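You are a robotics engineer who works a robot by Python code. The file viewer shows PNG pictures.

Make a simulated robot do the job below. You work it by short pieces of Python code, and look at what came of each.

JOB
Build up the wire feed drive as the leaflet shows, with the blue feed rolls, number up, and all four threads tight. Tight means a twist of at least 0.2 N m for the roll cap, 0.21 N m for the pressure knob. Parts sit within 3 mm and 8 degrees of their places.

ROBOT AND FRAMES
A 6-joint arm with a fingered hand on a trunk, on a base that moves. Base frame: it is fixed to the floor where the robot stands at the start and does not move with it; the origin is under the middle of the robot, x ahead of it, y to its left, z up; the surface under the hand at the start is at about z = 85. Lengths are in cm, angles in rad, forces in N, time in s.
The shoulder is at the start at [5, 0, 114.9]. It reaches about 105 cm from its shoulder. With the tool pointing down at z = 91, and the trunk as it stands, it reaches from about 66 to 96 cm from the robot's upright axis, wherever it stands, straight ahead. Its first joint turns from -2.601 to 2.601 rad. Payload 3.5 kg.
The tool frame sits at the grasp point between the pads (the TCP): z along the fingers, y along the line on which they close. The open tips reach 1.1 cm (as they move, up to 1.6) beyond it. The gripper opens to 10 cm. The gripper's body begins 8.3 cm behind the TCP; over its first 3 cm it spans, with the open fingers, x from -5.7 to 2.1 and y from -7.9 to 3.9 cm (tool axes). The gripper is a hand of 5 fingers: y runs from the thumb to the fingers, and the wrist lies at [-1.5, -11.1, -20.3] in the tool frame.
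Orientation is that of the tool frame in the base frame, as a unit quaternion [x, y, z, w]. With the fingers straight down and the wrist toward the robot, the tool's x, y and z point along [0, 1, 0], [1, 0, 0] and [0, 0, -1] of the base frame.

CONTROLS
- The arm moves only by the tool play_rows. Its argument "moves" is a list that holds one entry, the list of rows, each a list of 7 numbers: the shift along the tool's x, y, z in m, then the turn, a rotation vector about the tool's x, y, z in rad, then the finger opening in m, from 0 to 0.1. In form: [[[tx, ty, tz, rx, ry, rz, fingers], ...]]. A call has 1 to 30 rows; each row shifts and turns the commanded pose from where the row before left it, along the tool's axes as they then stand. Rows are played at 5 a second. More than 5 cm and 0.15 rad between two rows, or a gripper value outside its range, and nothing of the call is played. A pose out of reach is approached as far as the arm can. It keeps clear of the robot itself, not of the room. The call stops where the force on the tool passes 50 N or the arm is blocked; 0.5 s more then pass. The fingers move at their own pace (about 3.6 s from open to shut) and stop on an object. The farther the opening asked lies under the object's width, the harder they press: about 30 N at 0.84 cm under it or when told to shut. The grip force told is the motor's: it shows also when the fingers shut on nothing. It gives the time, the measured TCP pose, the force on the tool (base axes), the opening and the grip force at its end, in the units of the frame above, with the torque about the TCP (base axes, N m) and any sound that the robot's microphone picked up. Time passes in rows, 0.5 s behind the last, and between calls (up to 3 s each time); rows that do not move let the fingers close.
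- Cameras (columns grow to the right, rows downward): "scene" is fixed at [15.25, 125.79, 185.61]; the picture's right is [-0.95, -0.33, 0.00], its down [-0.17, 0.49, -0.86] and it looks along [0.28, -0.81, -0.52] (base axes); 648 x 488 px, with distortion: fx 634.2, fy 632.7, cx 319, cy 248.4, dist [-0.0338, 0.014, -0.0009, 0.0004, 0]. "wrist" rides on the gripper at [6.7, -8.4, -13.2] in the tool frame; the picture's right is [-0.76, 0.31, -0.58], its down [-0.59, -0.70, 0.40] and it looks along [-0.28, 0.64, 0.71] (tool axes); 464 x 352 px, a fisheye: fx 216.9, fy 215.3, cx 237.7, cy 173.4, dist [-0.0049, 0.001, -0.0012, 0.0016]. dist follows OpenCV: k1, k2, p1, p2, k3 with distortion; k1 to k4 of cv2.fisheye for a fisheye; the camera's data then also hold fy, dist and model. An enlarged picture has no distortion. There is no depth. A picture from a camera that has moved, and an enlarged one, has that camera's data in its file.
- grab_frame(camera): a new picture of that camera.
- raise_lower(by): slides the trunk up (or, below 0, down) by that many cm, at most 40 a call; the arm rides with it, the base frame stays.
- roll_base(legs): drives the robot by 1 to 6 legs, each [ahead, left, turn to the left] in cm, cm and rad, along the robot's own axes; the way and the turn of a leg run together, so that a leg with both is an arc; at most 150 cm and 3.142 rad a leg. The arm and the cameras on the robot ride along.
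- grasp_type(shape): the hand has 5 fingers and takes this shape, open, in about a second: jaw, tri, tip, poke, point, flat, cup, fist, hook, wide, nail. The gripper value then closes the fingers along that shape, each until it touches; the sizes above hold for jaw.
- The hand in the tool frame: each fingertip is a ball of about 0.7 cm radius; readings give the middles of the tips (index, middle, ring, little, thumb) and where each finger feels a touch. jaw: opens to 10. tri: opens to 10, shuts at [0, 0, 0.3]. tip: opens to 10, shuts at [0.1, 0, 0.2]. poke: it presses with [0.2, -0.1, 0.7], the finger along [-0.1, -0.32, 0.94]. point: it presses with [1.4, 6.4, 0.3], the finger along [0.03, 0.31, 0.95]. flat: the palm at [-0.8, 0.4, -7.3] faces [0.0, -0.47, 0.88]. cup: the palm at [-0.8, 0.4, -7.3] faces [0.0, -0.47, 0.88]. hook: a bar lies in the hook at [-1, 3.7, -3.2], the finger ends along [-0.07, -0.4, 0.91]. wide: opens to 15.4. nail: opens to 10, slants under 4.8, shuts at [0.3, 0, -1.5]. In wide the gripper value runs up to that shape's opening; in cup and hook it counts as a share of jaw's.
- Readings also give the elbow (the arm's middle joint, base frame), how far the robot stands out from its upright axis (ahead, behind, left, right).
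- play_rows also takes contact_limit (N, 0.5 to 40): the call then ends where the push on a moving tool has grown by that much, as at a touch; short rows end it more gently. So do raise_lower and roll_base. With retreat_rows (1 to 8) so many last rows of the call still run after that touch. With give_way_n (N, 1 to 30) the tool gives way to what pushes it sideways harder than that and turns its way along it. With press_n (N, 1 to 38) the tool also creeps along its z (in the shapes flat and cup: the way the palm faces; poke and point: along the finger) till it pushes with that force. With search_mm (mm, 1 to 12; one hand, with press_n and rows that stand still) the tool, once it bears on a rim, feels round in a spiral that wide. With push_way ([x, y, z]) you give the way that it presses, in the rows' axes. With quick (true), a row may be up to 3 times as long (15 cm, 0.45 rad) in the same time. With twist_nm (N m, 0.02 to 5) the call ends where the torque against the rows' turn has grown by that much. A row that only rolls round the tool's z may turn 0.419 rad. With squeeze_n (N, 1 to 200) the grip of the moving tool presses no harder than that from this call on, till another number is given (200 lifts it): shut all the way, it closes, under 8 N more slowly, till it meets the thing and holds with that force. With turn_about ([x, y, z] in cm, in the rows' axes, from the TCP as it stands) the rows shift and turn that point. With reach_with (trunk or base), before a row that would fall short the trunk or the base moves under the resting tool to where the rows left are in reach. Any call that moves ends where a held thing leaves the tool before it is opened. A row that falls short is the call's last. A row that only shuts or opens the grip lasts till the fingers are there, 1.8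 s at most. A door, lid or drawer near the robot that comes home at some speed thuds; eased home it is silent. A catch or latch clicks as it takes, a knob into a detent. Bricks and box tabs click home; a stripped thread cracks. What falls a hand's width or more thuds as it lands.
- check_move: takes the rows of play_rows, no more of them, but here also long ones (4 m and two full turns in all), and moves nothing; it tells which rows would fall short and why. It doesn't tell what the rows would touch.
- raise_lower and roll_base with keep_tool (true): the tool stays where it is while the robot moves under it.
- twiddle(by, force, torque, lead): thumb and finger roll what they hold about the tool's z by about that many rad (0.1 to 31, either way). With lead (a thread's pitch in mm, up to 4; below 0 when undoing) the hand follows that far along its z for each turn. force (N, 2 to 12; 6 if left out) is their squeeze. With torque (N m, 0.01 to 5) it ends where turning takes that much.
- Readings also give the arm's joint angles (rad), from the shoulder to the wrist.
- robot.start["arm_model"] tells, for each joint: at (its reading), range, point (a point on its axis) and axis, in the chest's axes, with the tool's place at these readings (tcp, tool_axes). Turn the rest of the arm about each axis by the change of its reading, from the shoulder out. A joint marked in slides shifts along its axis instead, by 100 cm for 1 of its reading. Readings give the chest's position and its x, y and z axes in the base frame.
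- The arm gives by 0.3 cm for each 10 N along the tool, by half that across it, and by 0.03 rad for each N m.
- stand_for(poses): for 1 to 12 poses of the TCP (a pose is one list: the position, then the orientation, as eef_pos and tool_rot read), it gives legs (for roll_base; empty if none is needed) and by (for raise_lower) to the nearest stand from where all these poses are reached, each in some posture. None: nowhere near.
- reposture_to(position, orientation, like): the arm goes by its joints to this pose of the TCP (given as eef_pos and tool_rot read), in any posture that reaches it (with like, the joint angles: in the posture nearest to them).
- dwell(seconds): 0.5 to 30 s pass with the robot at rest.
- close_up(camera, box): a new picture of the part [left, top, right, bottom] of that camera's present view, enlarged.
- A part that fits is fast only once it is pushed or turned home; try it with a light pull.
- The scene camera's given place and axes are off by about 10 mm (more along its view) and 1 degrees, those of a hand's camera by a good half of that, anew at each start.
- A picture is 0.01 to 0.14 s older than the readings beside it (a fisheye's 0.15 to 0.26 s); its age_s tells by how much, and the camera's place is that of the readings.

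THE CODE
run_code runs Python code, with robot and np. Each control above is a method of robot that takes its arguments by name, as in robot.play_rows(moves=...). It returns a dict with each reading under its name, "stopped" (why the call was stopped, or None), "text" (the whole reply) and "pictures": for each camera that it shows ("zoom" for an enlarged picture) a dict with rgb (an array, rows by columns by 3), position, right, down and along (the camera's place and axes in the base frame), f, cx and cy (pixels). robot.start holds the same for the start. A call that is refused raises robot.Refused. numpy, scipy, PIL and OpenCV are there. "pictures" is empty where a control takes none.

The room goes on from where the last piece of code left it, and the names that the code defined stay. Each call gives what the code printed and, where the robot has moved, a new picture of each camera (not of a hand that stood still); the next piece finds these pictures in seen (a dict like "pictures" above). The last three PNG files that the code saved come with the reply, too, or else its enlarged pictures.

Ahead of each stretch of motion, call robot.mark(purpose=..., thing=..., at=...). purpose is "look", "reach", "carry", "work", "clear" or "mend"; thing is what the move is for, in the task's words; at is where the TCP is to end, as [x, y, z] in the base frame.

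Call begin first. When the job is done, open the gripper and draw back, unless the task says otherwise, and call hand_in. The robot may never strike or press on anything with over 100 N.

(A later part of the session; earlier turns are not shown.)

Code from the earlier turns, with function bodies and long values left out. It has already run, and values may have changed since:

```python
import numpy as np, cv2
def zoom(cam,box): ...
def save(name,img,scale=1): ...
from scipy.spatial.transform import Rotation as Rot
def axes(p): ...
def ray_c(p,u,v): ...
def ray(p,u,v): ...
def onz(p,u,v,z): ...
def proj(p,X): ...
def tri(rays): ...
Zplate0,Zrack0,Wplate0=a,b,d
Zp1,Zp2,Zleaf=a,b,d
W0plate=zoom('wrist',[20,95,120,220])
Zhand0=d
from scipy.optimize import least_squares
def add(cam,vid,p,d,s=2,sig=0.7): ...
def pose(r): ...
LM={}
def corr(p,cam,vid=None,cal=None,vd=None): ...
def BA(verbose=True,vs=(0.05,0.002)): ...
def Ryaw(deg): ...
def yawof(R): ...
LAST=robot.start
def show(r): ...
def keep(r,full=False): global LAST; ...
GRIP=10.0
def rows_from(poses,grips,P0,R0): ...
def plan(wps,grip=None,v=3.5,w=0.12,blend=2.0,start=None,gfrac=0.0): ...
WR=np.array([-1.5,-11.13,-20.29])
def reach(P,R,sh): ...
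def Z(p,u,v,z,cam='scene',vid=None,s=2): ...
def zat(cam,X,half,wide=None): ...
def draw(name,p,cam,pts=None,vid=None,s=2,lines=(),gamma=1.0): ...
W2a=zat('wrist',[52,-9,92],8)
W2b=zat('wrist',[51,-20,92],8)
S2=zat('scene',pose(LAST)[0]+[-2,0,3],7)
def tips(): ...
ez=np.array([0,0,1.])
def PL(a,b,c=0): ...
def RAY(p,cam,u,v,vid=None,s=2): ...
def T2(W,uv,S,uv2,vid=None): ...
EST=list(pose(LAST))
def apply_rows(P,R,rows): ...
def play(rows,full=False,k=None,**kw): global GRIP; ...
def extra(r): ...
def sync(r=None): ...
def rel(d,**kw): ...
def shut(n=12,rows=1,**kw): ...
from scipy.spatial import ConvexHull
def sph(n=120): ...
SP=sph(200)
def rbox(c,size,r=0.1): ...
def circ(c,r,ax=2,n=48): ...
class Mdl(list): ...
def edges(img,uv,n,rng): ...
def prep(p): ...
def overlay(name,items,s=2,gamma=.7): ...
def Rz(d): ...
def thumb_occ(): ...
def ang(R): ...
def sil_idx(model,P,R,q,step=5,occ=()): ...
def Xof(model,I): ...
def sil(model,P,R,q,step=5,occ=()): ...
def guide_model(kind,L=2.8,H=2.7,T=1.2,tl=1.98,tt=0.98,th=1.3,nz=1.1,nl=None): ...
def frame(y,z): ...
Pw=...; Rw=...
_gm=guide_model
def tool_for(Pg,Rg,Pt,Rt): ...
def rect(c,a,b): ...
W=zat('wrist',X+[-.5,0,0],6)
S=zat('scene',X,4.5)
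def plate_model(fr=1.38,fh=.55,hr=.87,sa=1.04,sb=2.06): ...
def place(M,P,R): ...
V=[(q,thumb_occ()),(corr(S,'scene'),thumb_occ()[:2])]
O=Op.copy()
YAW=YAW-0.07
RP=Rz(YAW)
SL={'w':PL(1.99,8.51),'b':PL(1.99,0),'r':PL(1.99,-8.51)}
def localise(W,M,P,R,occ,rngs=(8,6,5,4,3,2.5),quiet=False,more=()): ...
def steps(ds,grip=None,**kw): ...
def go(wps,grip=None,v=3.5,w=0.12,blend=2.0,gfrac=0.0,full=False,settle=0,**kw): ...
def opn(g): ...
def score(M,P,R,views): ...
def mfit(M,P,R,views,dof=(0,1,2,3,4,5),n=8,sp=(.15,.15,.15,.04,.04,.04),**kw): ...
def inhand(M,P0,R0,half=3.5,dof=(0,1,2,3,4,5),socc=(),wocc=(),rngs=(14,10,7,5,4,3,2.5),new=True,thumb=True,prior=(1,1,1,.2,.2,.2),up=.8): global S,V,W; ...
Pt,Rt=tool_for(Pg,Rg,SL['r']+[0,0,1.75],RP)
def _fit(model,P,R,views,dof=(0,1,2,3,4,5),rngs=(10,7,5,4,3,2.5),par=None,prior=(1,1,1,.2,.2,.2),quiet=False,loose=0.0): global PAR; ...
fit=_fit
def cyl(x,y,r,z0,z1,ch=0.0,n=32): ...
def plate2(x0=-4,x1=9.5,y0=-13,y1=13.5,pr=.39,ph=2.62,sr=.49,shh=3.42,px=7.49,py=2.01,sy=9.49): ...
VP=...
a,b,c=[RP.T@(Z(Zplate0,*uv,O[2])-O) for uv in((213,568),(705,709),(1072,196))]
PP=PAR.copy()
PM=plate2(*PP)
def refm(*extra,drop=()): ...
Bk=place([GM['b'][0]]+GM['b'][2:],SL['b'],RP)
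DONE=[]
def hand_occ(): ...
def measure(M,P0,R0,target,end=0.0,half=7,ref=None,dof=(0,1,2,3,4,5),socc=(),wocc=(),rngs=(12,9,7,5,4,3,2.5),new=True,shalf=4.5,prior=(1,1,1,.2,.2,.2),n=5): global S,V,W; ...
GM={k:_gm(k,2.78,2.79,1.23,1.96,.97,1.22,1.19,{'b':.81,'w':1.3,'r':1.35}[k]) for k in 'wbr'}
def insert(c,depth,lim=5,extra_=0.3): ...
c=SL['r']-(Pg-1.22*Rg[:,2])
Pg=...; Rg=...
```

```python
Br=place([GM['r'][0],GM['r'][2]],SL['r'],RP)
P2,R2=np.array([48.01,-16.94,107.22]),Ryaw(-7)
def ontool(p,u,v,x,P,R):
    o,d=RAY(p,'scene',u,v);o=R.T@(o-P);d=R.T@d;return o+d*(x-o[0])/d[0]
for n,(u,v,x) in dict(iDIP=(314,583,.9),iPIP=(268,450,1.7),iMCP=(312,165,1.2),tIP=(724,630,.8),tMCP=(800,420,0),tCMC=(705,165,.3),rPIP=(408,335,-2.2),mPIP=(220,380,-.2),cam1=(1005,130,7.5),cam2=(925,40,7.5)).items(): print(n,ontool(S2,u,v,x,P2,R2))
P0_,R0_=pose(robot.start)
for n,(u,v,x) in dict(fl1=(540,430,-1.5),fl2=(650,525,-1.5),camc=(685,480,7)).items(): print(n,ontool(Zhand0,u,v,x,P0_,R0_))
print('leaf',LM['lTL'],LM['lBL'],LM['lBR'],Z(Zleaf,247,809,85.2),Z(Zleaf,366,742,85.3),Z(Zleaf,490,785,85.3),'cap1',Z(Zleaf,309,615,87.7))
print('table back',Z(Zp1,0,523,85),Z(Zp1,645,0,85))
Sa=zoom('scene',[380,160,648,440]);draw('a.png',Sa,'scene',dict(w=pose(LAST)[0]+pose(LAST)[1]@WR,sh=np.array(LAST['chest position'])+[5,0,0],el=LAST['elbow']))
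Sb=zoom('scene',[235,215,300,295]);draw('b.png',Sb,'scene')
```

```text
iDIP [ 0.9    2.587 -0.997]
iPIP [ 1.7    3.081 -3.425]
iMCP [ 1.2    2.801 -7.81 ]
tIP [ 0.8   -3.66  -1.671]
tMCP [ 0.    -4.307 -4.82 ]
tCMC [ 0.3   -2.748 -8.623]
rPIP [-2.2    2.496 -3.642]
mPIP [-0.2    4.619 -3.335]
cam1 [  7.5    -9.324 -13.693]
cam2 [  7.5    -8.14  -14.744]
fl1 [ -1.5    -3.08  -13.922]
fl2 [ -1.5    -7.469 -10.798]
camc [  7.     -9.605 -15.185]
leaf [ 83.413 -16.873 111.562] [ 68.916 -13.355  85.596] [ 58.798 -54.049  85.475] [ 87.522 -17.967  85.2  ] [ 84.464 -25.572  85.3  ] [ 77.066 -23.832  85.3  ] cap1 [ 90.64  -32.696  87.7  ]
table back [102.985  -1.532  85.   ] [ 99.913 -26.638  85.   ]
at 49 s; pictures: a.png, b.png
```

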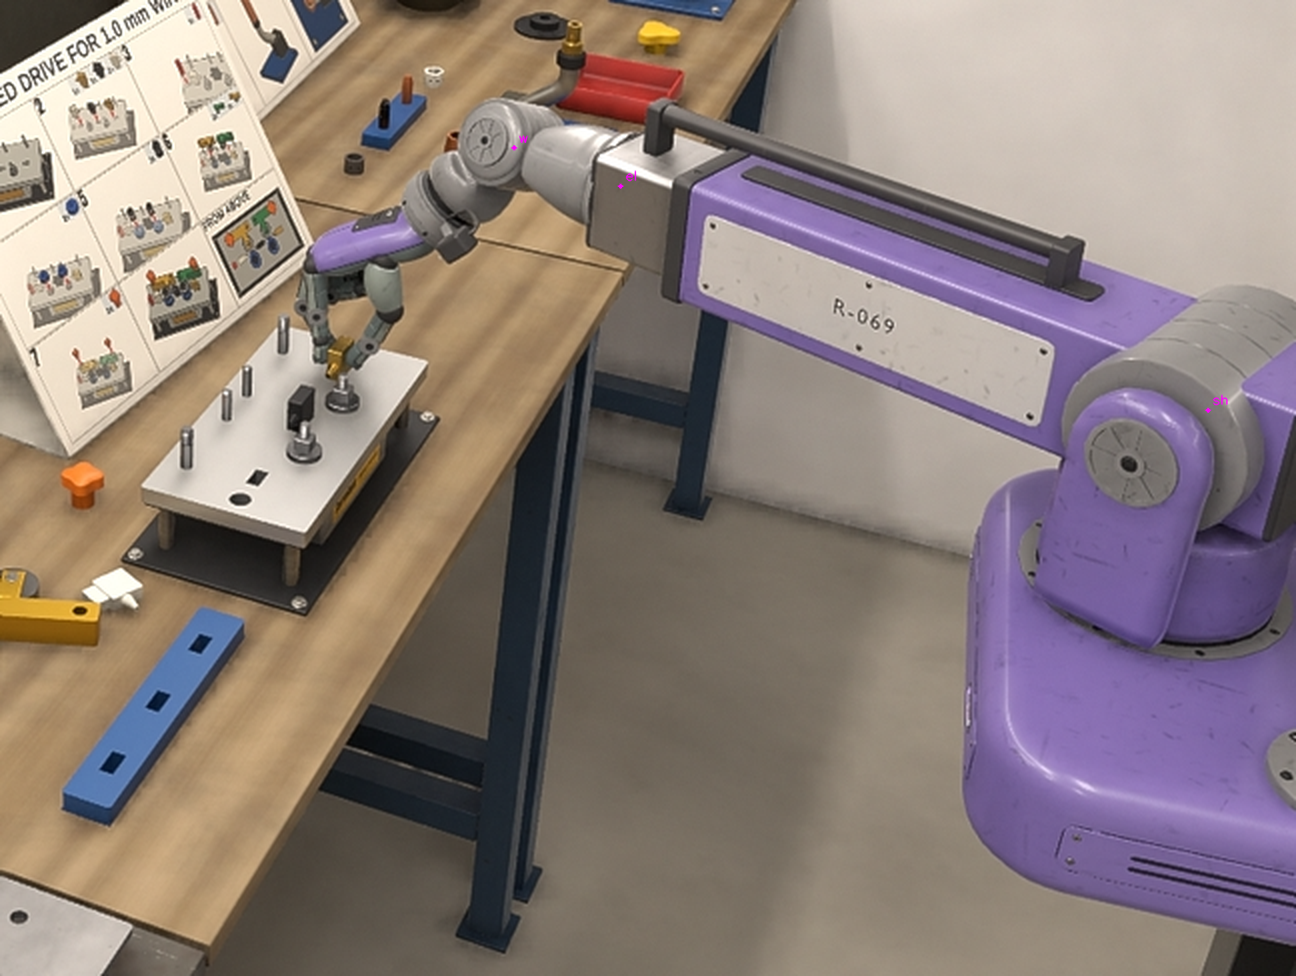

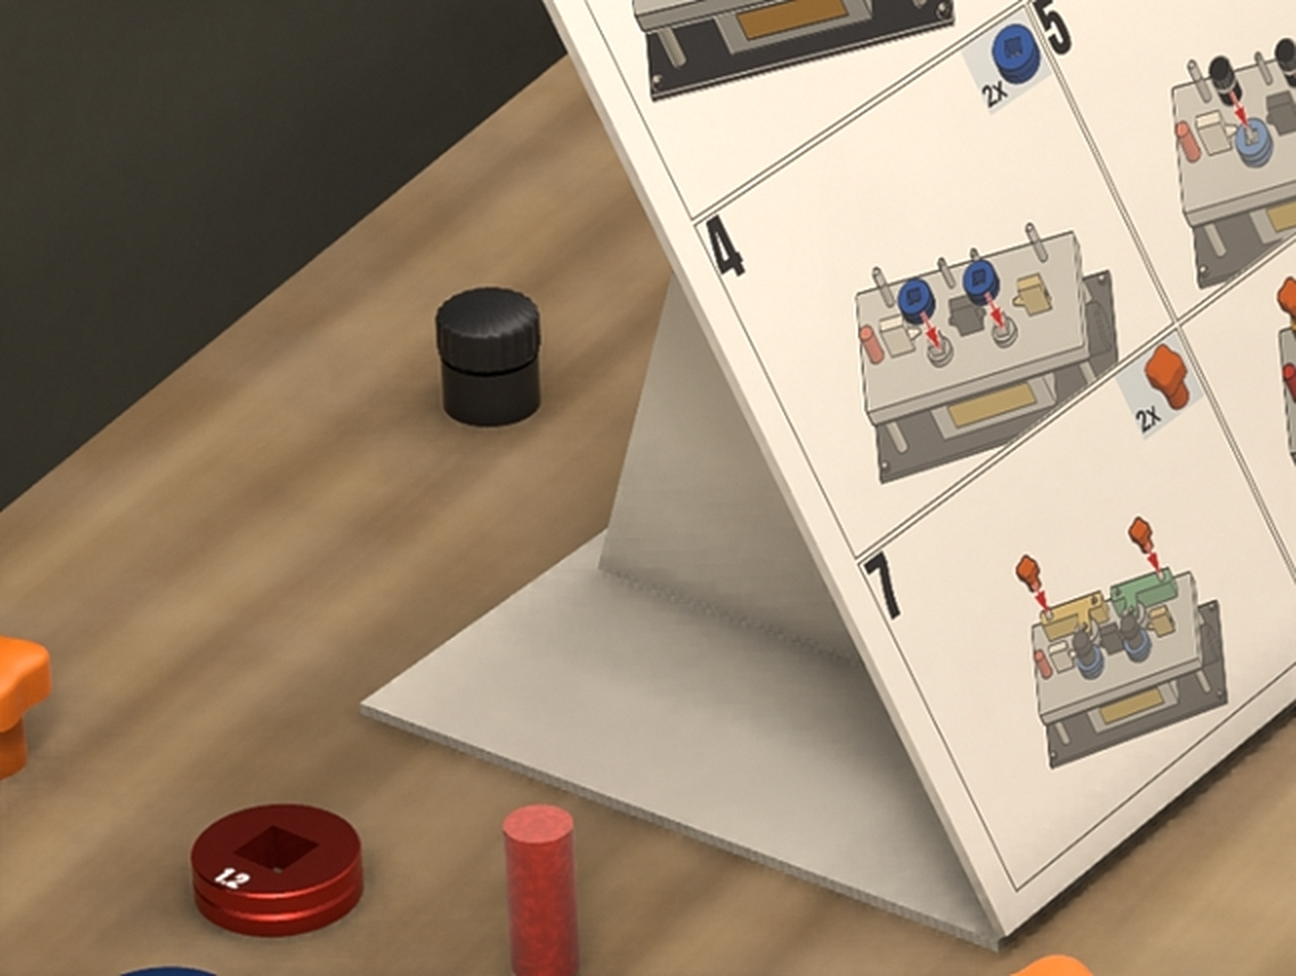

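```python
def seg(a,b,r0,r1=None,n=None):
    a=np.array(a,float);b=np.array(b,float);r1=r0 if r1 is None else r1;n=n or max(2,int(np.linalg.norm(b-a)/(.7*min(r0,r1)))+1)
    return [list(a+(b-a)*t)+[r0+(r1-r0)*t] for t in np.linspace(0,1,n)]
def hand_spheres(g,shape='tip'):
    h=g/2;xi=0.1 if shape!='tri' else .9;S_={}
    S_['itip']=[[xi,h+.66,.3,.7]];S_['ttip']=[[0,-h-.76,.27,.8]]
    S_['index']=seg([xi+.1,h+.95,-1],[xi*.5+.5,h*.6+2.3,-3.4],.72,.95)+seg([xi*.5+.5,h*.6+2.3,-3.4],[1.2,2.8,-7.8],.95,1.0)
    if shape=='tri':
        S_['mtip']=[[-.9,h+.66,.35,.7]];S_['middle']=seg([-.9,h+1.3,-1],[-.9,h*.6+3.5,-3.3],.72,.95)+seg([-.9,h*.6+3.5,-3.3],[-.9,3,-7.6],.95,1)
    else: S_['middle']=seg([-.9,2.6,-3.1],[-.9,3,-7.6],1,1)+seg([-.9,2.6,-3.1],[-1,-1.6,-3.6],1,.7)
    S_['thumb']=seg([0,-h-1.9,-1.6],[0,-h*.6-3.3,-4.8],1.0,1.2)+seg([0,-h*.6-3.3,-4.8],[.3,-2.8,-8.6],1.5,1.7)
    S_['ring']=seg([-3,2.5,-3.6],[-3,2.8,-7.8],1,1)+seg([-3,2.5,-3.6],[-2.4,-1.6,-3.9],1,.7)+seg([-4.7,2,-4.6],[-4.8,2.3,-8.3],.95,1)+seg([-4.7,2,-4.6],[-3.4,-1.5,-4.5],.95,.7)
    S_['palm']=sum([seg([x,2.5,-8.2],[x*.7-.4,-4,-11.6],1.4,2) for x in(.9,-1.7,-4.3)],[])
    S_['flange']=seg([-1.5,-5.5,-12.8],[-1.5,-9,-17.4],3.0)
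    S_['cam']=[[6.8,-8.9,-14,1.6],[7.2,-9.8,-15.2,1.7]]+seg([6,-9.5,-15],[1,-7,-14],1)
    S_['wrist']=[[-1.5,-11.13,-20.29,4.6]]
    return S_
def box(c,size,R=np.eye(3)):
    c=np.array(c,float);h=np.array(size)/2
    def f(X):
        q=abs((X-c)@R)-h;return np.linalg.norm(np.maximum(q,0),axis=1)+np.minimum(q.max(1),0)
    return f
def vcyl(c,r,z0,z1):
    def f(X):
        q=np.stack([np.linalg.norm(X[:,:2]-np.array(c)[:2],axis=1)-r,abs(X[:,2]-(z0+z1)/2)-(z1-z0)/2],1);return np.linalg.norm(np.maximum(q,0),axis=1)+np.minimum(q.max(1),0)
    return f
def hull(Pts):
    E=ConvexHull(Pts).equations;return lambda X:(X@E[:,:3].T+E[:,3]).max(1)
lu=LM['lBR']-LM['lBL'];lu[2]=0;lw=np.linalg.norm(lu);lu/=lw;lb=np.array([-lu[1],lu[0],0]);lv=LM['lTL']-LM['lBL'];lh=np.linalg.norm(lv);RL=frame(lu,lv)
L0=LM['lBL'].copy();L0[2]=85
print('leaflet',lw,lh,lv@lb,[(np.array(p)-L0)@np.array([lb,lu]).T for p in([87.52,-17.97,85],[84.46,-25.57,85],[90.64,-32.7,85])])
o,d=RAY(Sb,'scene',670,284);u0=(np.array([84.46,-25.57,85])-L0)@lu;X=o+d*((u0-(o-L0)@lu)/(d@lu));print('fin edge',(X-L0)@lb,X[2]-85)
OB=dict(table=box([70,0,83],[65,400,4],RP),wall=box([108.3,0,130],[10,400,200],RP),plate=box(PL(2.73,0,-3.3),[13.5,27,6.6],RP),pbase=box(PL(2.73,0,-6.3),[15.2,30,.9],RP),
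  leaflet=box(LM['lBL']+lu*lw/2+lv/2+lb*.2,[.7,lw,lh],RL),lbase=box(L0+lu*lw/2+lb*9.6,[19.3,lw,.5],np.array([lb,-lu,ez]).T),
  fin=hull([L0+lu*u+lb*b+ez*z for u in(u0,lw-u0) for b,z in((0,0),(18.1,0),(12.6,22))]),
  rack=box([51.85,14.7,85.8],[3.6,22,1.6],RP),gblack=box(SL['b']+[0,0,1.4],[1.3,4.4,2.8],RP),gbrass=box(SL['r']+[0,0,1.4],[1.3,3.5,2.8],RP))
for n,r,h in(('st1',.5,3.5),('st2',.5,3.5),('pv1',.4,2.7),('pv2',.4,2.7),('sh1',.4,2.9),('sh2',.4,2.9)): OB[n]=vcyl(LM[n],r,O[2],O[2]+h)
for n in('sh1','sh2'): OB[n+'f']=vcyl(LM[n],1.4,O[2],O[2]+.6);OB[n+'q']=vcyl(LM[n],.85,O[2],O[2]+1.7)
for n,r,h in(('cap2t',1.25,2.8),('knob1t',1.6,2.9),('knob2t',1.6,2.9),('pint',.8,4),('blue1t',2,1.2),('blue2t',2,1.2),('red1t',2,1.2),('red2t',2,1.2),('ybolt',1.9,2.7),('gbolt',1.9,2.7)): OB[n]=vcyl(LM[n],r,85,85+h)
for k in 'yg':
    a,b=LM[k+'h1'],LM[k+'h2'];c=(a+b)/2;c[2]=86.2;OB[k+'arm']=box(c,[2,10,2.4],frame((b-a)*[1,1,0],ez))
AM=robot.start['arm_model'];AXW=np.array([0,.6018,.7986])
def ik(P,R,base,zs=114.9,flip=False):
    """base=(x,y,heading) -> joints (yaw,pitch,slide,roll,bend,roll2)"""
    B=Rot.from_euler('z',base[2]).as_matrix();sh=np.array([base[0],base[1],zs])+B@[4.98,0,0];w=B.T@(np.array(P)+R@WR-sh);L=np.linalg.norm(w);d=w/L
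    q1=-np.arctan2(d[1],d[0]);q2=np.pi/2+np.arcsin(d[2]);sl=(L-48.0)/100
    A=Rot.from_euler('ZY',[-q1,-(q2-np.pi/2)]).as_matrix();Rl=A.T@B.T@R;h=Rl@AXW
    q6=-np.arccos(np.clip(h[0],-1,1));q5=np.arctan2(h[1],-h[2])
    if flip: q6=-q6;q5=(q5+2*np.pi)%(2*np.pi)-np.pi
    Rm=Rot.from_euler('XY',[q5,-q6]).as_matrix();x=Rm.T@Rl[:,0];q7=np.arctan2(x[2],x[1])
    return np.array([q1,q2,sl,q5,q6,q7]),sh
LIM=np.array([[-2.56,2.56],[.67,2.40],[0.003,.329],[-2.85,2.85],[-1.99,1.99],[-2.98,2.98]])
print(ik(*pose(LAST),(-14.75,0,0))[0],LAST['joint angles'])
def clear(P,R,g,base,shape='tip',zs=114.9,skip=(),tipskip=('table',),top=3):
    S_=hand_spheres(g,shape);names=[];A=[]
    for n,l in S_.items():
        l=np.array(l);A.append(np.c_[l[:,:3]@R.T+P,l[:,3]]);names+=[n]*len(l)
    q,sh=ik(P,R,base,zs);w=np.array(P)+R@WR;d=(w-sh)/np.linalg.norm(w-sh);s_=np.cross(ez,d);s_/=np.linalg.norm(s_);u_=np.cross(d,s_)
    l=seg(w-d*3,w-d*7,3.6,4.3)
    for a in(-1,1):
        for b in(-1,1): l+=seg(w-d*10+s_*a*2.3+u_*b*2.8,sh+d*32+s_*a*2.3+u_*b*2.8,2.6,n=14)+seg(sh+d*36+s_*a*2.8+u_*b*3.3,sh+s_*a*2.8+u_*b*3.3,3.3,n=10)
    A.append(np.array(l));names+=['arm']*len(l);A=np.vstack(A);names=np.array(names);out=[]
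    for n,f in OB.items():
        if n in skip: continue
        dd=f(A[:,:3])-A[:,3]
        if n in tipskip: dd=np.where(np.char.endswith(names,'tip'),99,dd)
        i=dd.argmin();out.append((round(float(dd[i]),1),n,str(names[i])))
    return sorted(out)[:top]
def okq(q): return bool(((q>LIM[:,0])&(q<LIM[:,1])).all())
BASE=(-14.75,0,0)
gp=np.array([-.17,0,2.28])
for sgn in(1,-1):
  for th in(0,15,25,35,45,55):
    t=np.radians(th);Rl=frame([0,sgn,0],[np.cos(t),0,-np.sin(t)]);Pl=gp-Rl[:,2]*.28
    print('sgn',sgn,'lean',th)
    for nm,Pg_,Rg_,g in(('pick',Pw,Rw,4.0),('slot',SL['w'],RP,3.4),('rack',np.array([51.84,14.6,86.6]),RP,3.4),('rack180',np.array([51.84,14.6,86.6]),Rz(YAW+180),3.4)):
        P_,R_=Pg_+Rg_@Pl,Rg_@Rl;q=ik(P_,R_,BASE)[0];print('   ',nm,okq(q),np.round(q,2),clear(P_,R_,g,BASE))
```

```text
leaflet 41.933130560502995 29.94640185457299 14.917272074732276 [array([19.168, -0.01 ]), array([18.032,  8.103]), array([25.75 , 13.532])]
fin edge 15.473340456656667 9.315718479619974
[ 0.503  1.538  0.054  0.412 -0.956 -0.572] [0.504, 1.538, 0.0, 0.056, 0.415, -0.958, -0.572]
sgn 1 lean 0
    pick True [-0.11  1.43  0.11 -0.49 -0.97  0.9 ] [(-1.6, 'plate', 'ring'), (1.2, 'pbase', 'itip'), (1.3, 'table', 'index')]
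    slot False [ 0.38  1.13 -0.02  1.89 -0.97  2.6 ] [(-0.5, 'sh1', 'thumb'), (-0.4, 'sh1q', 'thumb'), (0.2, 'table', 'cam')]
    rack False [-0.15  1.02 -0.01  2.5  -0.65  2.11] [(0.2, 'table', 'cam'), (1.2, 'rack', 'index'), (7.5, 'yarm', 'ttip')]
    rack180 False [-0.27  1.3   0.42 -0.76 -2.77  0.85] [(-2.9, 'table', 'cam'), (0.5, 'red2t', 'palm'), (0.8, 'yarm', 'palm')]
sgn 1 lean 15
    pick True [-0.04  1.4   0.08 -0.28 -0.75  0.87] [(-2.6, 'plate', 'ring'), (-0.2, 'st1', 'palm'), (1.2, 'pbase', 'itip')]
    slot False [ 0.37  1.25 -0.03  1.56 -0.88  3.06] [(-0.5, 'sh1', 'thumb'), (0.1, 'sh1q', 'thumb'), (1.2, 'sh1f', 'thumb')]
    rack False [-0.15  1.13 -0.03  2.05 -0.44  2.7 ] [(1.5, 'rack', 'itip'), (1.6, 'table', 'cam'), (7.5, 'yarm', 'ttip')]
    rack180 False [-0.27  1.35  0.4  -0.56 -2.64  1.17] [(-0.8, 'table', 'cam'), (1.5, 'rack', 'itip'), (2.1, 'yarm', 'index')]
sgn 1 lean 25
    pick True [ 0.01  1.37  0.07 -0.09 -0.61  0.79] [(-3.2, 'plate', 'ring'), (-1.2, 'st1', 'palm'), (1.2, 'pbase', 'itip')]
    slot False [ 0.36  1.33 -0.02  1.32 -0.9  -2.91] [(-0.4, 'sh1', 'thumb'), (0.4, 'sh1q', 'thumb'), (1.3, 'sh1f', 'ttip')]
    rack False [-0.14  1.21 -0.03  1.53 -0.41 -2.98] [(1.5, 'rack', 'itip'), (3.4, 'table', 'cam'), (7.5, 'yarm', 'ttip')]
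    rack180 False [-0.28  1.38  0.38 -0.49 -2.54  1.33] [(1.5, 'rack', 'itip'), (2.2, 'table', 'cam'), (3.0, 'red2t', 'cam')]
sgn 1 lean 35
    pick True [ 0.06  1.32  0.06  0.19 -0.48  0.62] [(-3.7, 'plate', 'ring'), (-0.1, 'st1', 'palm'), (0.4, 'pbase', 'ring')]
    slot False [ 0.35  1.4  -0.01  1.11 -0.96 -2.62] [(-0.3, 'sh1', 'thumb'), (0.7, 'sh1q', 'thumb'), (1.4, 'sh1f', 'ttip')]
    rack False [-0.12  1.29 -0.02  1.09 -0.5  -2.45] [(1.5, 'rack', 'ttip'), (3.7, 'table', 'index'), (7.5, 'yarm', 'ttip')]
    rack180 False [-0.29  1.41  0.35 -0.46 -2.43  1.46] [(1.5, 'rack', 'ttip'), (3.7, 'table', 'index'), (4.1, 'yarm', 'index')]
sgn 1 lean 45
    pick True [ 0.1   1.27  0.05  0.61 -0.38  0.31] [(-4.2, 'plate', 'palm'), (-0.7, 'pbase', 'ring'), (-0.3, 'st1', 'palm')]
    slot True [ 0.34  1.46  0.01  0.94 -1.07 -2.38] [(-0.0, 'sh1', 'thumb'), (0.9, 'sh1q', 'thumb'), (1.4, 'sh1f', 'ttip')]
    rack False [-0.11  1.35  0.    0.85 -0.65 -2.12] [(1.5, 'rack', 'ttip'), (3.9, 'table', 'index'), (7.5, 'yarm', 'ttip')]
    rack180 False [-0.3   1.44  0.33 -0.45 -2.32  1.57] [(1.5, 'rack', 'ttip'), (3.9, 'table', 'index'), (5.0, 'yarm', 'index')]
sgn 1 lean 55
    pick True [ 0.14  1.21  0.05  1.16 -0.36 -0.14] [(-4.9, 'plate', 'palm'), (-1.3, 'pbase', 'ring'), (-1.2, 'table', 'ring')]
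    slot True [ 0.33  1.51  0.04  0.82 -1.19 -2.18] [(0.2, 'sh1', 'thumb'), (1.1, 'sh1q', 'thumb'), (1.4, 'sh1f', 'ttip')]
    rack True [-0.1   1.41  0.03  0.72 -0.83 -1.91] [(1.5, 'rack', 'ttip'), (4.1, 'table', 'index'), (7.5, 'yarm', 'ttip')]
    rack180 False [-0.32  1.46  0.3  -0.45 -2.21  1.67] [(1.5, 'rack', 'ttip'), (4.1, 'table', 'index'), (5.7, 'yarm', 'index')]
sgn -1 lean 0
    pick False [ 0.04  1.46  0.31  0.36 -2.01 -2.53] [(1.0, 'pbase', 'ttip'), (1.3, 'table', 'index'), (1.6, 'yarm', 'ring')]
    slot False [-0.16  1.08 -0.   -1.91 -1.01 -2.55] [(-1.9, 'plate', 'ring'), (0.3, 'sh1f', 'middle'), (0.4, 'sh1', 'index')]
    rack True [-0.59  1.08  0.1  -1.67 -1.38 -2.64] [(-1.9, 'table', 'ring'), (1.2, 'rack', 'middle'), (7.6, 'yarm', 'itip')]
    rack180 False [-0.01  1.24  0.37  1.26 -2.31 -0.45] [(-3.3, 'ybolt', 'flange'), (-3.0, 'cap2t', 'wrist'), (-2.7, 'yarm', 'flange')]
sgn -1 lean 15
    pick True [ 0.1   1.45  0.28  0.52 -1.92 -2.68] [(0.4, 'plate', 'thumb'), (1.0, 'pbase', 'ttip'), (1.2, 'table', 'index')]
    slot False [-0.16  1.19 -0.02 -1.6  -0.91 -2.97] [(-1.0, 'plate', 'ring'), (0.4, 'sh1', 'index'), (0.8, 'sh1q', 'middle')]
    rack True [-0.58  1.16  0.08 -1.46 -1.3  -2.93] [(-0.3, 'table', 'ring'), (1.5, 'rack', 'ttip'), (7.6, 'yarm', 'itip')]
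    rack180 False [-0.01  1.3   0.36  1.07 -2.22 -0.68] [(-0.8, 'yarm', 'palm'), (-0.4, 'plate', 'arm'), (-0.3, 'table', 'ring')]
sgn -1 lean 25
    pick True [ 0.14  1.44  0.27  0.63 -1.87 -2.78] [(-0.5, 'plate', 'thumb'), (0.6, 'st1', 'palm'), (1.0, 'pbase', 'ttip')]
    slot False [-0.15  1.26 -0.02 -1.37 -0.91  3.  ] [(-0.4, 'plate', 'ring'), (0.6, 'sh1', 'index'), (1.0, 'sh1q', 'index')]
    rack False [-0.57  1.23  0.07 -1.3  -1.29 -3.14] [(0.7, 'table', 'ring'), (1.5, 'rack', 'ttip'), (7.6, 'yarm', 'itip')]
    rack180 False [-0.01  1.34  0.34  0.97 -2.14 -0.82] [(0.7, 'table', 'ring'), (1.2, 'yarm', 'palm'), (1.5, 'rack', 'ttip')]
sgn -1 lean 35
    pick True [ 0.18  1.42  0.26  0.75 -1.84 -2.9 ] [(-1.3, 'plate', 'thumb'), (-1.3, 'st1', 'palm'), (0.6, 'pv1', 'cam')]
    slot False [-0.14  1.34 -0.02 -1.15 -0.97  2.7 ] [(0.5, 'plate', 'ring'), (0.7, 'sh1', 'index'), (1.2, 'sh1q', 'index')]
    rack True [-0.55  1.29  0.07 -1.14 -1.31  2.93] [(1.5, 'rack', 'ttip'), (1.9, 'table', 'ring'), (7.6, 'yarm', 'itip')]
    rack180 False [-0.02  1.38  0.32  0.89 -2.05 -0.94] [(1.5, 'rack', 'ttip'), (1.9, 'table', 'ring'), (3.2, 'yarm', 'palm')]
sgn -1 lean 45
    pick False [ 0.22  1.38  0.25  0.88 -1.82 -3.01] [(-2.2, 'plate', 'thumb'), (-2.1, 'st1', 'palm'), (0.5, 'pv2', 'cam')]
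    slot False [-0.13  1.41 -0.   -0.97 -1.07  2.44] [(0.9, 'sh1', 'index'), (1.4, 'sh1q', 'index'), (1.5, 'plate', 'ttip')]
    rack True [-0.53  1.35  0.08 -1.   -1.36  2.73] [(1.5, 'rack', 'ttip'), (3.1, 'table', 'ring'), (7.6, 'yarm', 'itip')]
    rack180 True [-0.02  1.41  0.29  0.82 -1.95 -1.05] [(1.5, 'rack', 'ttip'), (3.1, 'table', 'ring'), (4.0, 'yarm', 'ring')]
sgn -1 lean 55
    pick False [ 0.25  1.35  0.25  1.   -1.81 -3.14] [(-2.8, 'plate', 'palm'), (-1.9, 'st1', 'palm'), (0.0, 'pv1', 'flange')]
    slot True [-0.12  1.47  0.02 -0.84 -1.19  2.23] [(1.1, 'sh1', 'index'), (1.4, 'sh1q', 'itip'), (1.5, 'plate', 'ttip')]
    rack True [-0.5   1.4   0.1  -0.87 -1.44  2.55] [(1.5, 'rack', 'ttip'), (4.2, 'table', 'ring'), (7.6, 'yarm', 'itip')]
    rack180 True [-0.03  1.43  0.26  0.76 -1.85 -1.15] [(1.5, 'rack', 'ttip'), (4.2, 'table', 'ring'), (4.7, 'yarm', 'ring')]
at 49 s; pictures: none, as the robot has not moved
```

```python
robot.mark(purpose='clear',thing='brass wire guide',at=list(EST[0]+[0,2,6]))
opn(2.6)
go([(EST[0]+[0,0,3.5],None),(EST[0]+[0.5,4,6.5],Ryaw(15))],v=2.5,blend=1.2)
robot.mark(purpose='mend',thing='white wire guide',at=list(Pw+Rw@gp))
def shape(s):
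    global GRIP
    r=keep(robot.grasp_type(shape=s));extra(r);GRIP=10.0
shape('tip')
def lean_pose(Pg_,Rg_,th,sgn=-1,g=None):
    t=np.radians(th);Rl=frame([0,sgn,0],[np.cos(t),0,-np.sin(t)]);Pl=(gp if g is None else g)-Rl@TIPC
    return Pg_+Rg_@Pl,Rg_@Rl
TIPC=np.array([0.05,0,.28])
P_,R_=lean_pose(Pw,Rw,10)
def vet(poses,g,shape='tip',skip=(),base=None,zs=114.9):
    base=base or BASE
    Q=np.array([ik(p,r,base,zs)[0] for p,r in poses]);print('q min',Q.min(0).round(2),'max',Q.max(0).round(2),'step',abs(np.diff(Q,axis=0)).max(0).round(2) if len(Q)>1 else '','ok',all(okq(q) for q in Q))
    C=sorted([c+(i,) for i,(p,r) in enumerate(poses) for c in clear(p,r,g,base,shape,zs,skip)]);sn=set();o=[]
    for c in C:
        if c[1] not in sn: sn.add(c[1]);o.append(c)
    print('clear',o[:4],len(poses),'rows');return all(okq(q) for q in Q) and o[0][0]>0.2
wps=[(np.array([55,-7,100]),Ryaw(80)),(P_+[0.3,0.6,12.5],R_)]
rows,poses=plan(wps,grip=4.0,start=tuple(EST),w=.14)
if vet(poses,8): go(wps,grip=4.0,w=.14,full=True,settle=1)
S=zat('scene',EST[0]+[0,0,4],9);W=zat('wrist',Pw+Rw@[0,0,1],5)
def drawhand(name,p,g,shape='tip'):
    P,R=pose(LAST);M=[np.vstack([np.array(s[:3])+s[3]*SP[::4] for s in l[i:i+2]]) for l in hand_spheres(g,shape).values() for i in range(0,max(1,len(l)-1))];M=[m for m in M if np.ptp(m,axis=0).max()<10]
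    overlay(name,[(corr(p,'scene'),[(M,P,R,[])])])
drawhand('a.png',S,4.0);overlay('b.png',[(corr(W,'wrist'),[(GM['w'],Pw,Rw,[])])])
```

```text
t 51.0 P [ 49.21 -23.56  93.53] yaw -2.8 z [ 0.048  0.065 -0.997] F [-0.6, -0.3, 0.4] T [0.0, 0.01, 0.02] w 2.77 gf 0.0 stop None
   meas-cmd [0.093 0.051 0.072]
t 52.7 P [ 49.68 -19.6   99.84] yaw 14.9 z [ 0.004  0.005 -1.   ] F [-0.7, 0.4, 0.6] T [0.01, 0.01, 0.0] w 2.77 gf 0.1 stop None
   meas-cmd [ 0.054  0.006 -0.125]
t 53.6 P [ 49.67 -19.61  99.81] yaw 14.8 z [ 0.004  0.005 -1.   ] F [0.9, -0.6, -0.2] T [-0.01, 0.02, 0.02] w 9.96 gf 0.1 stop None
   ['fingertips: [[0.06, 5.52, -0.01], [-0.83, -1.05, -2.99], [-2.36, -1.68, -4.04], [-3.27, -1.55, -4.91], [0.01, -5.69, 0.21]]', 'joint angles: [0.456, 1.665, 0.0, 0.068, 0.445, -1.183, -0.782]']
q min [ 0.07  1.62  0.07  0.46 -2.09 -2.53] max [ 0.45  1.67  0.29  0.65 -1.2  -0.82] step [0.03 0.01 0.02 0.04 0.07 0.12] ok False
clear [(3.4, 'st1', 'ttip', 11), (4.4, 'sh2', 'ttip', 2), (4.5, 'gblack', 'ttip', 4), (4.7, 'pv1', 'itip', 2)] 18 rows
at 54 s; pictures: scene, wrist, a.png, b.png
```

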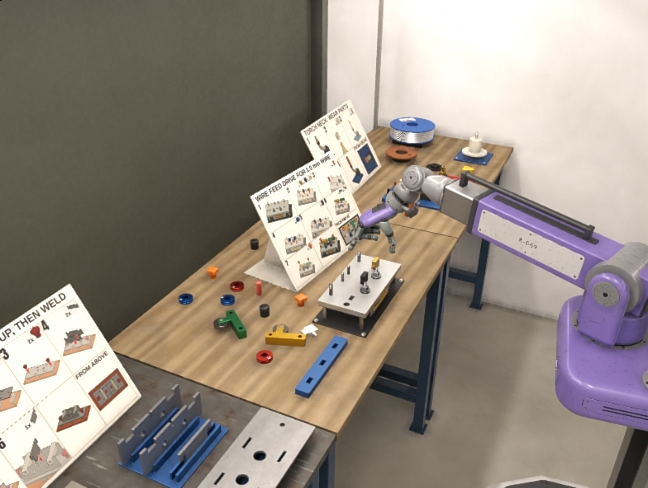

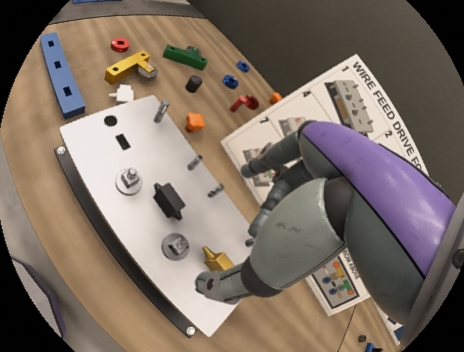

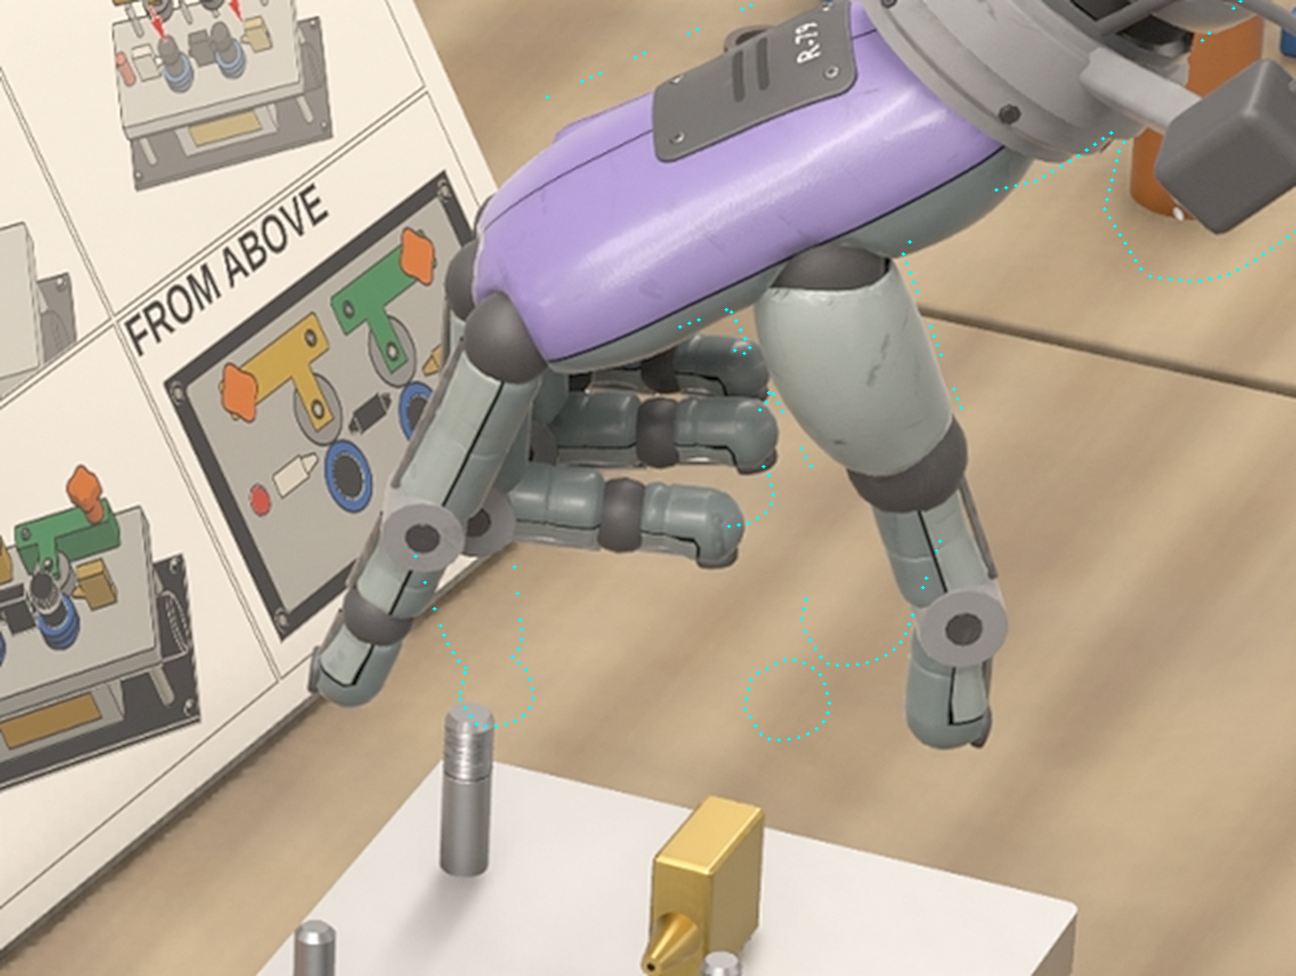

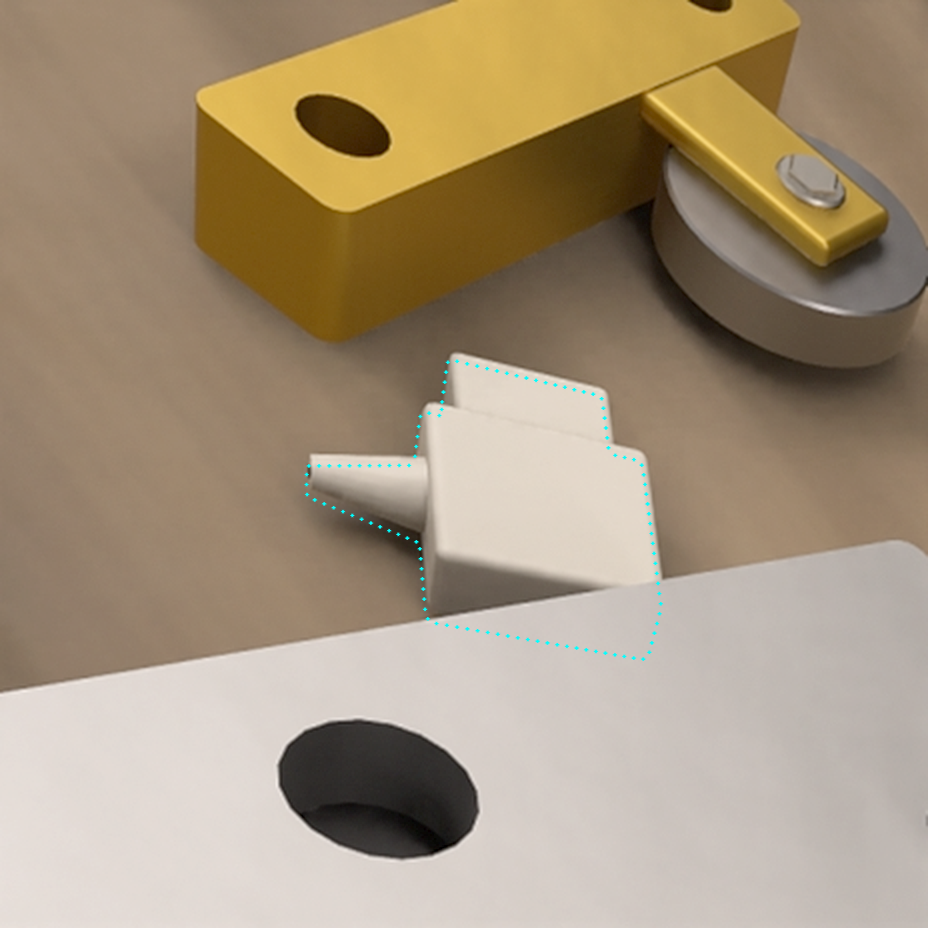

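```python
def lean_pose(Pg_,Rg_,th,sgn=-1,g=None,roll=2.5):
    t=np.radians(th);Rl=Rot.from_euler('z',roll,degrees=True).as_matrix()@frame([0,sgn,0],[np.cos(t),0,-np.sin(t)]);Pl=(gp if g is None else g)-Rl@TIPC
    return Pg_+Rg_@Pl,Rg_@Rl
gp=np.array([-.2,0,2.25])
P_,R_=lean_pose(Pw,Rw,10);print(P_,R_[:,1])
wps=[(np.array([55,-7,100]),Ryaw(75)),(P_+[0.3,0.6,11.5],Rz(-20)@R_),(P_+[0,0,3],R_)]
rows,poses=plan(wps,grip=4.0,start=tuple(EST),w=.14)
vet([(P_,R_)],4.0)
if vet(poses,4.5):
    print(robot.check_move(moves=[rows])['text'][:200])
    go(wps,grip=4.0,w=.14,full=True,settle=2)
    S=zat('scene',EST[0]+[0,0,2],7);W=zat('wrist',Pw+Rw@[0,0,2],5)
    drawhand('a.png',S,4.0);overlay('b.png',[(corr(W,'wrist'),[(GM['w'],Pw,Rw,[]),(PM,O,RP,[])])])
```

```text
[58.715  1.656 86.084] [-0.828  0.559 -0.044]
q min [ 0.08  1.46  0.28  0.44 -1.91 -2.63] max [ 0.08  1.46  0.28  0.44 -1.91 -2.63] step  ok True
clear [(1.0, 'pbase', 'ttip', 0), (1.0, 'plate', 'thumb', 0), (1.2, 'table', 'index', 0)] 1 rows
q min [ 0.08  1.5   0.07  0.45 -1.95 -2.61] max [ 0.45  1.67  0.28  0.65 -1.2  -0.82] step [0.03 0.05 0.02 0.05 0.07 0.15] ok True
clear [(2.2, 'plate', 'thumb', 17), (2.8, 'st1', 'ttip', 10), (2.9, 'pbase', 'ttip', 17), (3.8, 'rack', 'itip', 17)] 18 rows
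would fall short: row 7, 8, 9, 10, 11, 12, 13, 14 (row 7: the arm would meet the robot's body; short by 1.2 cm and 0.105 rad; another posture of the arm reaches the last pose; with reach_with the robo
t 55.5 P [ 53.66 -10.23  99.91] yaw 59.5 z [ 0.002  0.008 -1.   ] F [1.1, 0.3, 0.0] T [-0.01, 0.03, 0.03] w 4.13 gf 2.6 stop None
   meas-cmd [ -5.055 -11.886  10.826]
   ['fingertips: [[0.02, 2.45, 0.41], [-0.83, -1.17, -3.38], [-2.26, -1.61, -4.12], [-3.27, -1.55, -4.91], [-0.02, -3.08, 0.37]]', 'joint angles: [0.337, 1.655, 0.0, 0.148, 0.639, -1.52, -1.363]', "out of reach, approached as far as the arm can: row 7 (row 7: the arm would meet the robot's body; short by 1.3 cm and 0.105 rad)", "joints allow a turn about the tool's z of: [3.142, 0.0]"]
at 56 s; pictures: scene, wrist, a.png, b.png
```

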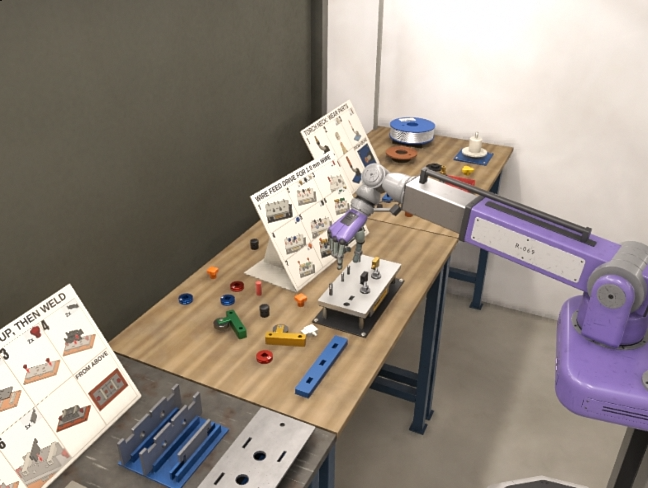

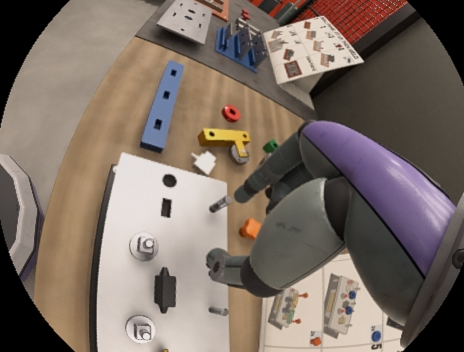

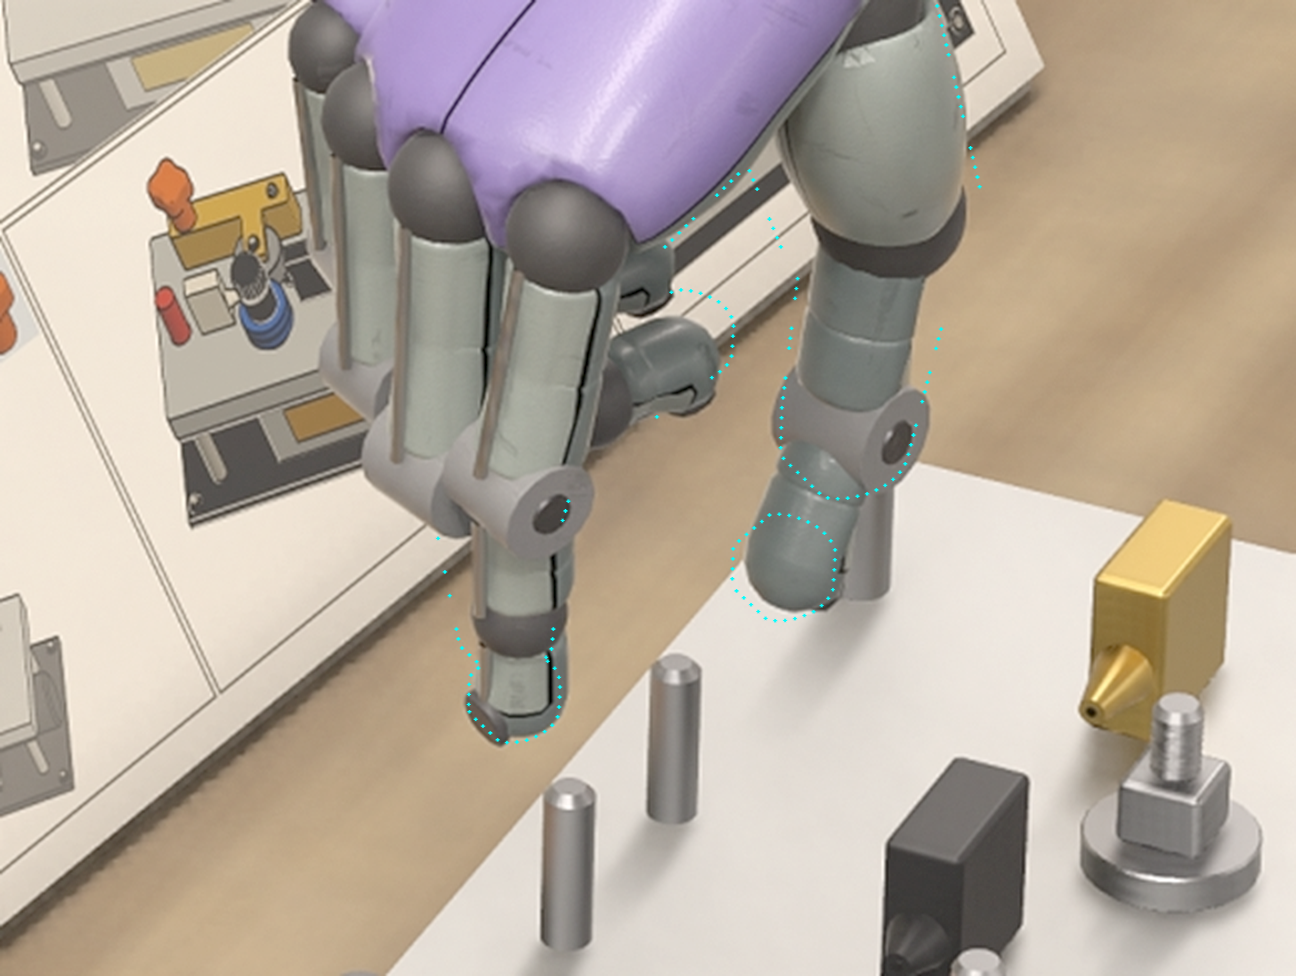

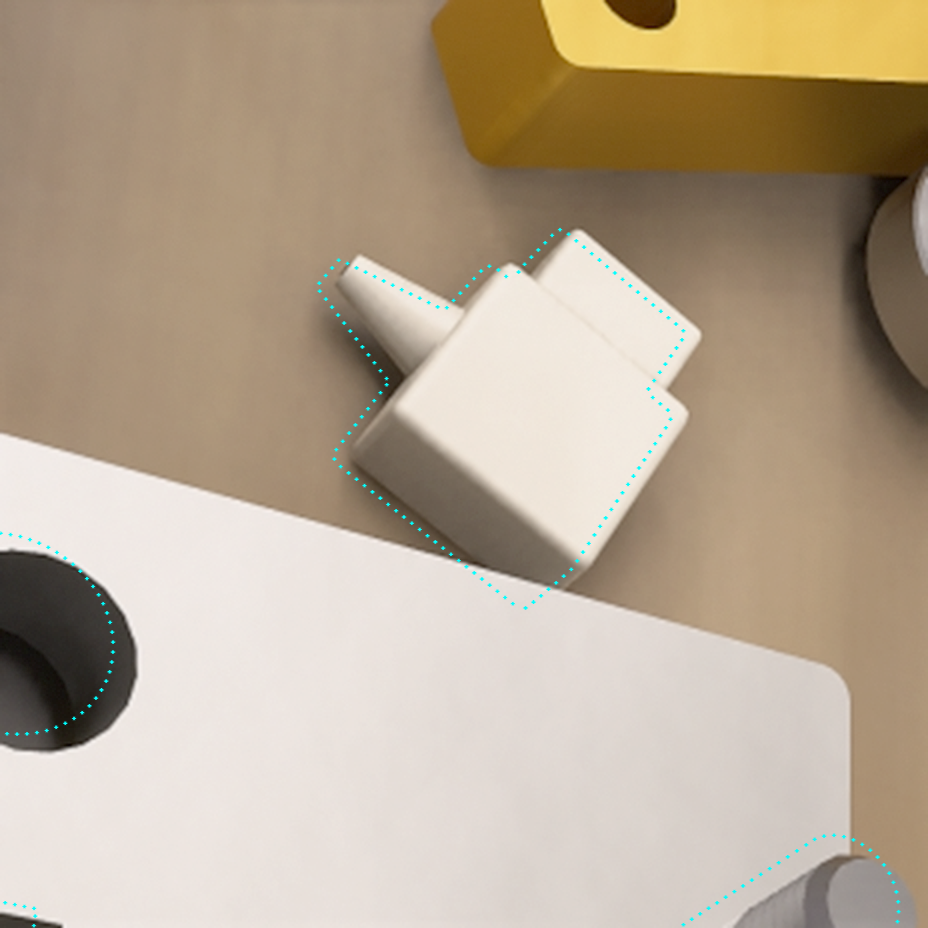

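```python
keep(robot.dwell(seconds=0.5));sync()
Wc1=zat('wrist',PL(2,8,0),8);Wc2=zat('wrist',[62,8,86],10)
draw('a.png',Wc1,'wrist',LM);draw('b.png',Wc2,'wrist',LM)
def chk(wps,start=None,w=.14):
    P0,R0=EST;rows=rows_from([(np.array(p,float),r) for p,r in wps],[GRIP]*len(wps),P0,R0)
    t=robot.check_move(moves=[rows])['text'].split('\n')[0];return t
for sgn in(1,-1):
    for th in(38,45,55):
        P_,R_=lean_pose(SL['w']+[0,0,.7],RP,th,sgn,roll=0);print(sgn,th,ik(P_,R_,BASE)[0].round(2),clear(P_,R_,3.2,BASE),chk([(EST[0],Ryaw(0)),(P_+[3,0,5],Rz(-60*sgn)@R_),(P_+[2,0,3],R_),(P_,R_)])[:250])
for th in(-15,-20,-25,-30):
    P_,R_=lean_pose(Pw,Rw,th,1,roll=0);print(th,ik(P_,R_,BASE)[0].round(2),clear(P_,R_,4,BASE),chk([(P_,R_)])[:100])
```

```text
t 56.0 P [ 53.66 -10.25  99.91] yaw 59.4 z [ 0.     0.008 -1.   ] F [0.5, 0.2, 0.5] T [0.0, 0.0, -0.02] w 4.03 gf 0.1 stop None
1 38 [ 0.35  1.43 -0.    1.05 -1.   -2.53] [(0.4, 'sh1', 'thumb'), (1.5, 'sh1q', 'thumb'), (2.0, 'sh1f', 'ttip')] would fall short: row 2, 3, 4 (row 2: joint 3 at its end (1 is at the shoulder); short by 0.4 cm and 0.122 rad; the last pose is in reach with the trunk moved by 5.0 cm; with reach_with the robot looks for a place from which the rows are in reach)
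1 45 [ 0.34  1.47  0.01  0.94 -1.08 -2.36] [(0.6, 'sh1', 'thumb'), (1.6, 'sh1q', 'ttip'), (2.0, 'sh1f', 'ttip')] would fall short: row 3, 4 (row 3: joint 3 at its end (1 is at the shoulder); short by 2.3 cm and 1.047 rad; another posture of the arm reaches the last pose; with reach_with the robot looks for a place from which the rows are in reach)
1 55 [ 0.33  1.52  0.04  0.82 -1.2  -2.17] [(0.8, 'sh1', 'thumb'), (1.6, 'sh1q', 'ttip'), (2.0, 'sh1f', 'ttip')] every row is in reach
-1 38 [-0.14  1.38 -0.02 -1.08 -1.    2.6 ] [(1.2, 'sh1', 'index'), (1.5, 'plate', 'ring'), (1.7, 'sh1q', 'itip')] would fall short: row 2, 3, 4 (row 2: joint 3 at its end (1 is at the shoulder); short by 0.7 cm and 0.227 rad; the last pose is in reach with the trunk moved by -25.0 cm; with reach_with the robot looks for a place from which the rows are in reach)
-1 45 [-0.13  1.42 -0.01 -0.97 -1.08  2.43] [(1.4, 'sh1', 'index'), (1.7, 'sh1q', 'itip'), (2.1, 'plate', 'ttip')] would fall short: row 2, 3, 4 (row 2: joint 3 at its end (1 is at the shoulder); short by 0.6 cm and 0.14 rad; the last pose is in reach with the trunk moved by 5.0 cm; with reach_with the robot looks for a place from which the rows are in reach)
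-1 55 [-0.12  1.48  0.02 -0.84 -1.2   2.22] [(1.5, 'sh1', 'index'), (1.7, 'sh1q', 'itip'), (2.1, 'plate', 'ttip')] would fall short: row 3, 4 (row 3: joint 3 at its end (1 is at the shoulder); short by 2.3 cm and 1.047 rad; another posture of the arm reaches the last pose; with reach_with the robot looks for a place from which the rows are in reach)
-15 [-0.18  1.43  0.15 -0.67 -1.17  0.87] [(-0.3, 'plate', 'ring'), (1.1, 'pbase', 'itip'), (1.3, 'table', 'index')] every row is in reach
-20 [-0.2   1.43  0.16 -0.72 -1.23  0.85] [(0.2, 'plate', 'ring'), (1.1, 'pbase', 'itip'), (1.2, 'table', 'index')] every row is in reach
-25 [-0.22  1.42  0.18 -0.77 -1.29  0.84] [(0.7, 'plate', 'ring'), (1.1, 'pbase', 'itip'), (1.2, 'table', 'index')] every row is in reach
-30 [-0.23  1.41  0.19 -0.82 -1.35  0.81] [(1.1, 'pbase', 'itip'), (1.1, 'table', 'index'), (1.3, 'plate', 'ring')] every row is in reach
at 56 s; pictures: scene, wrist, a.png, b.png
```

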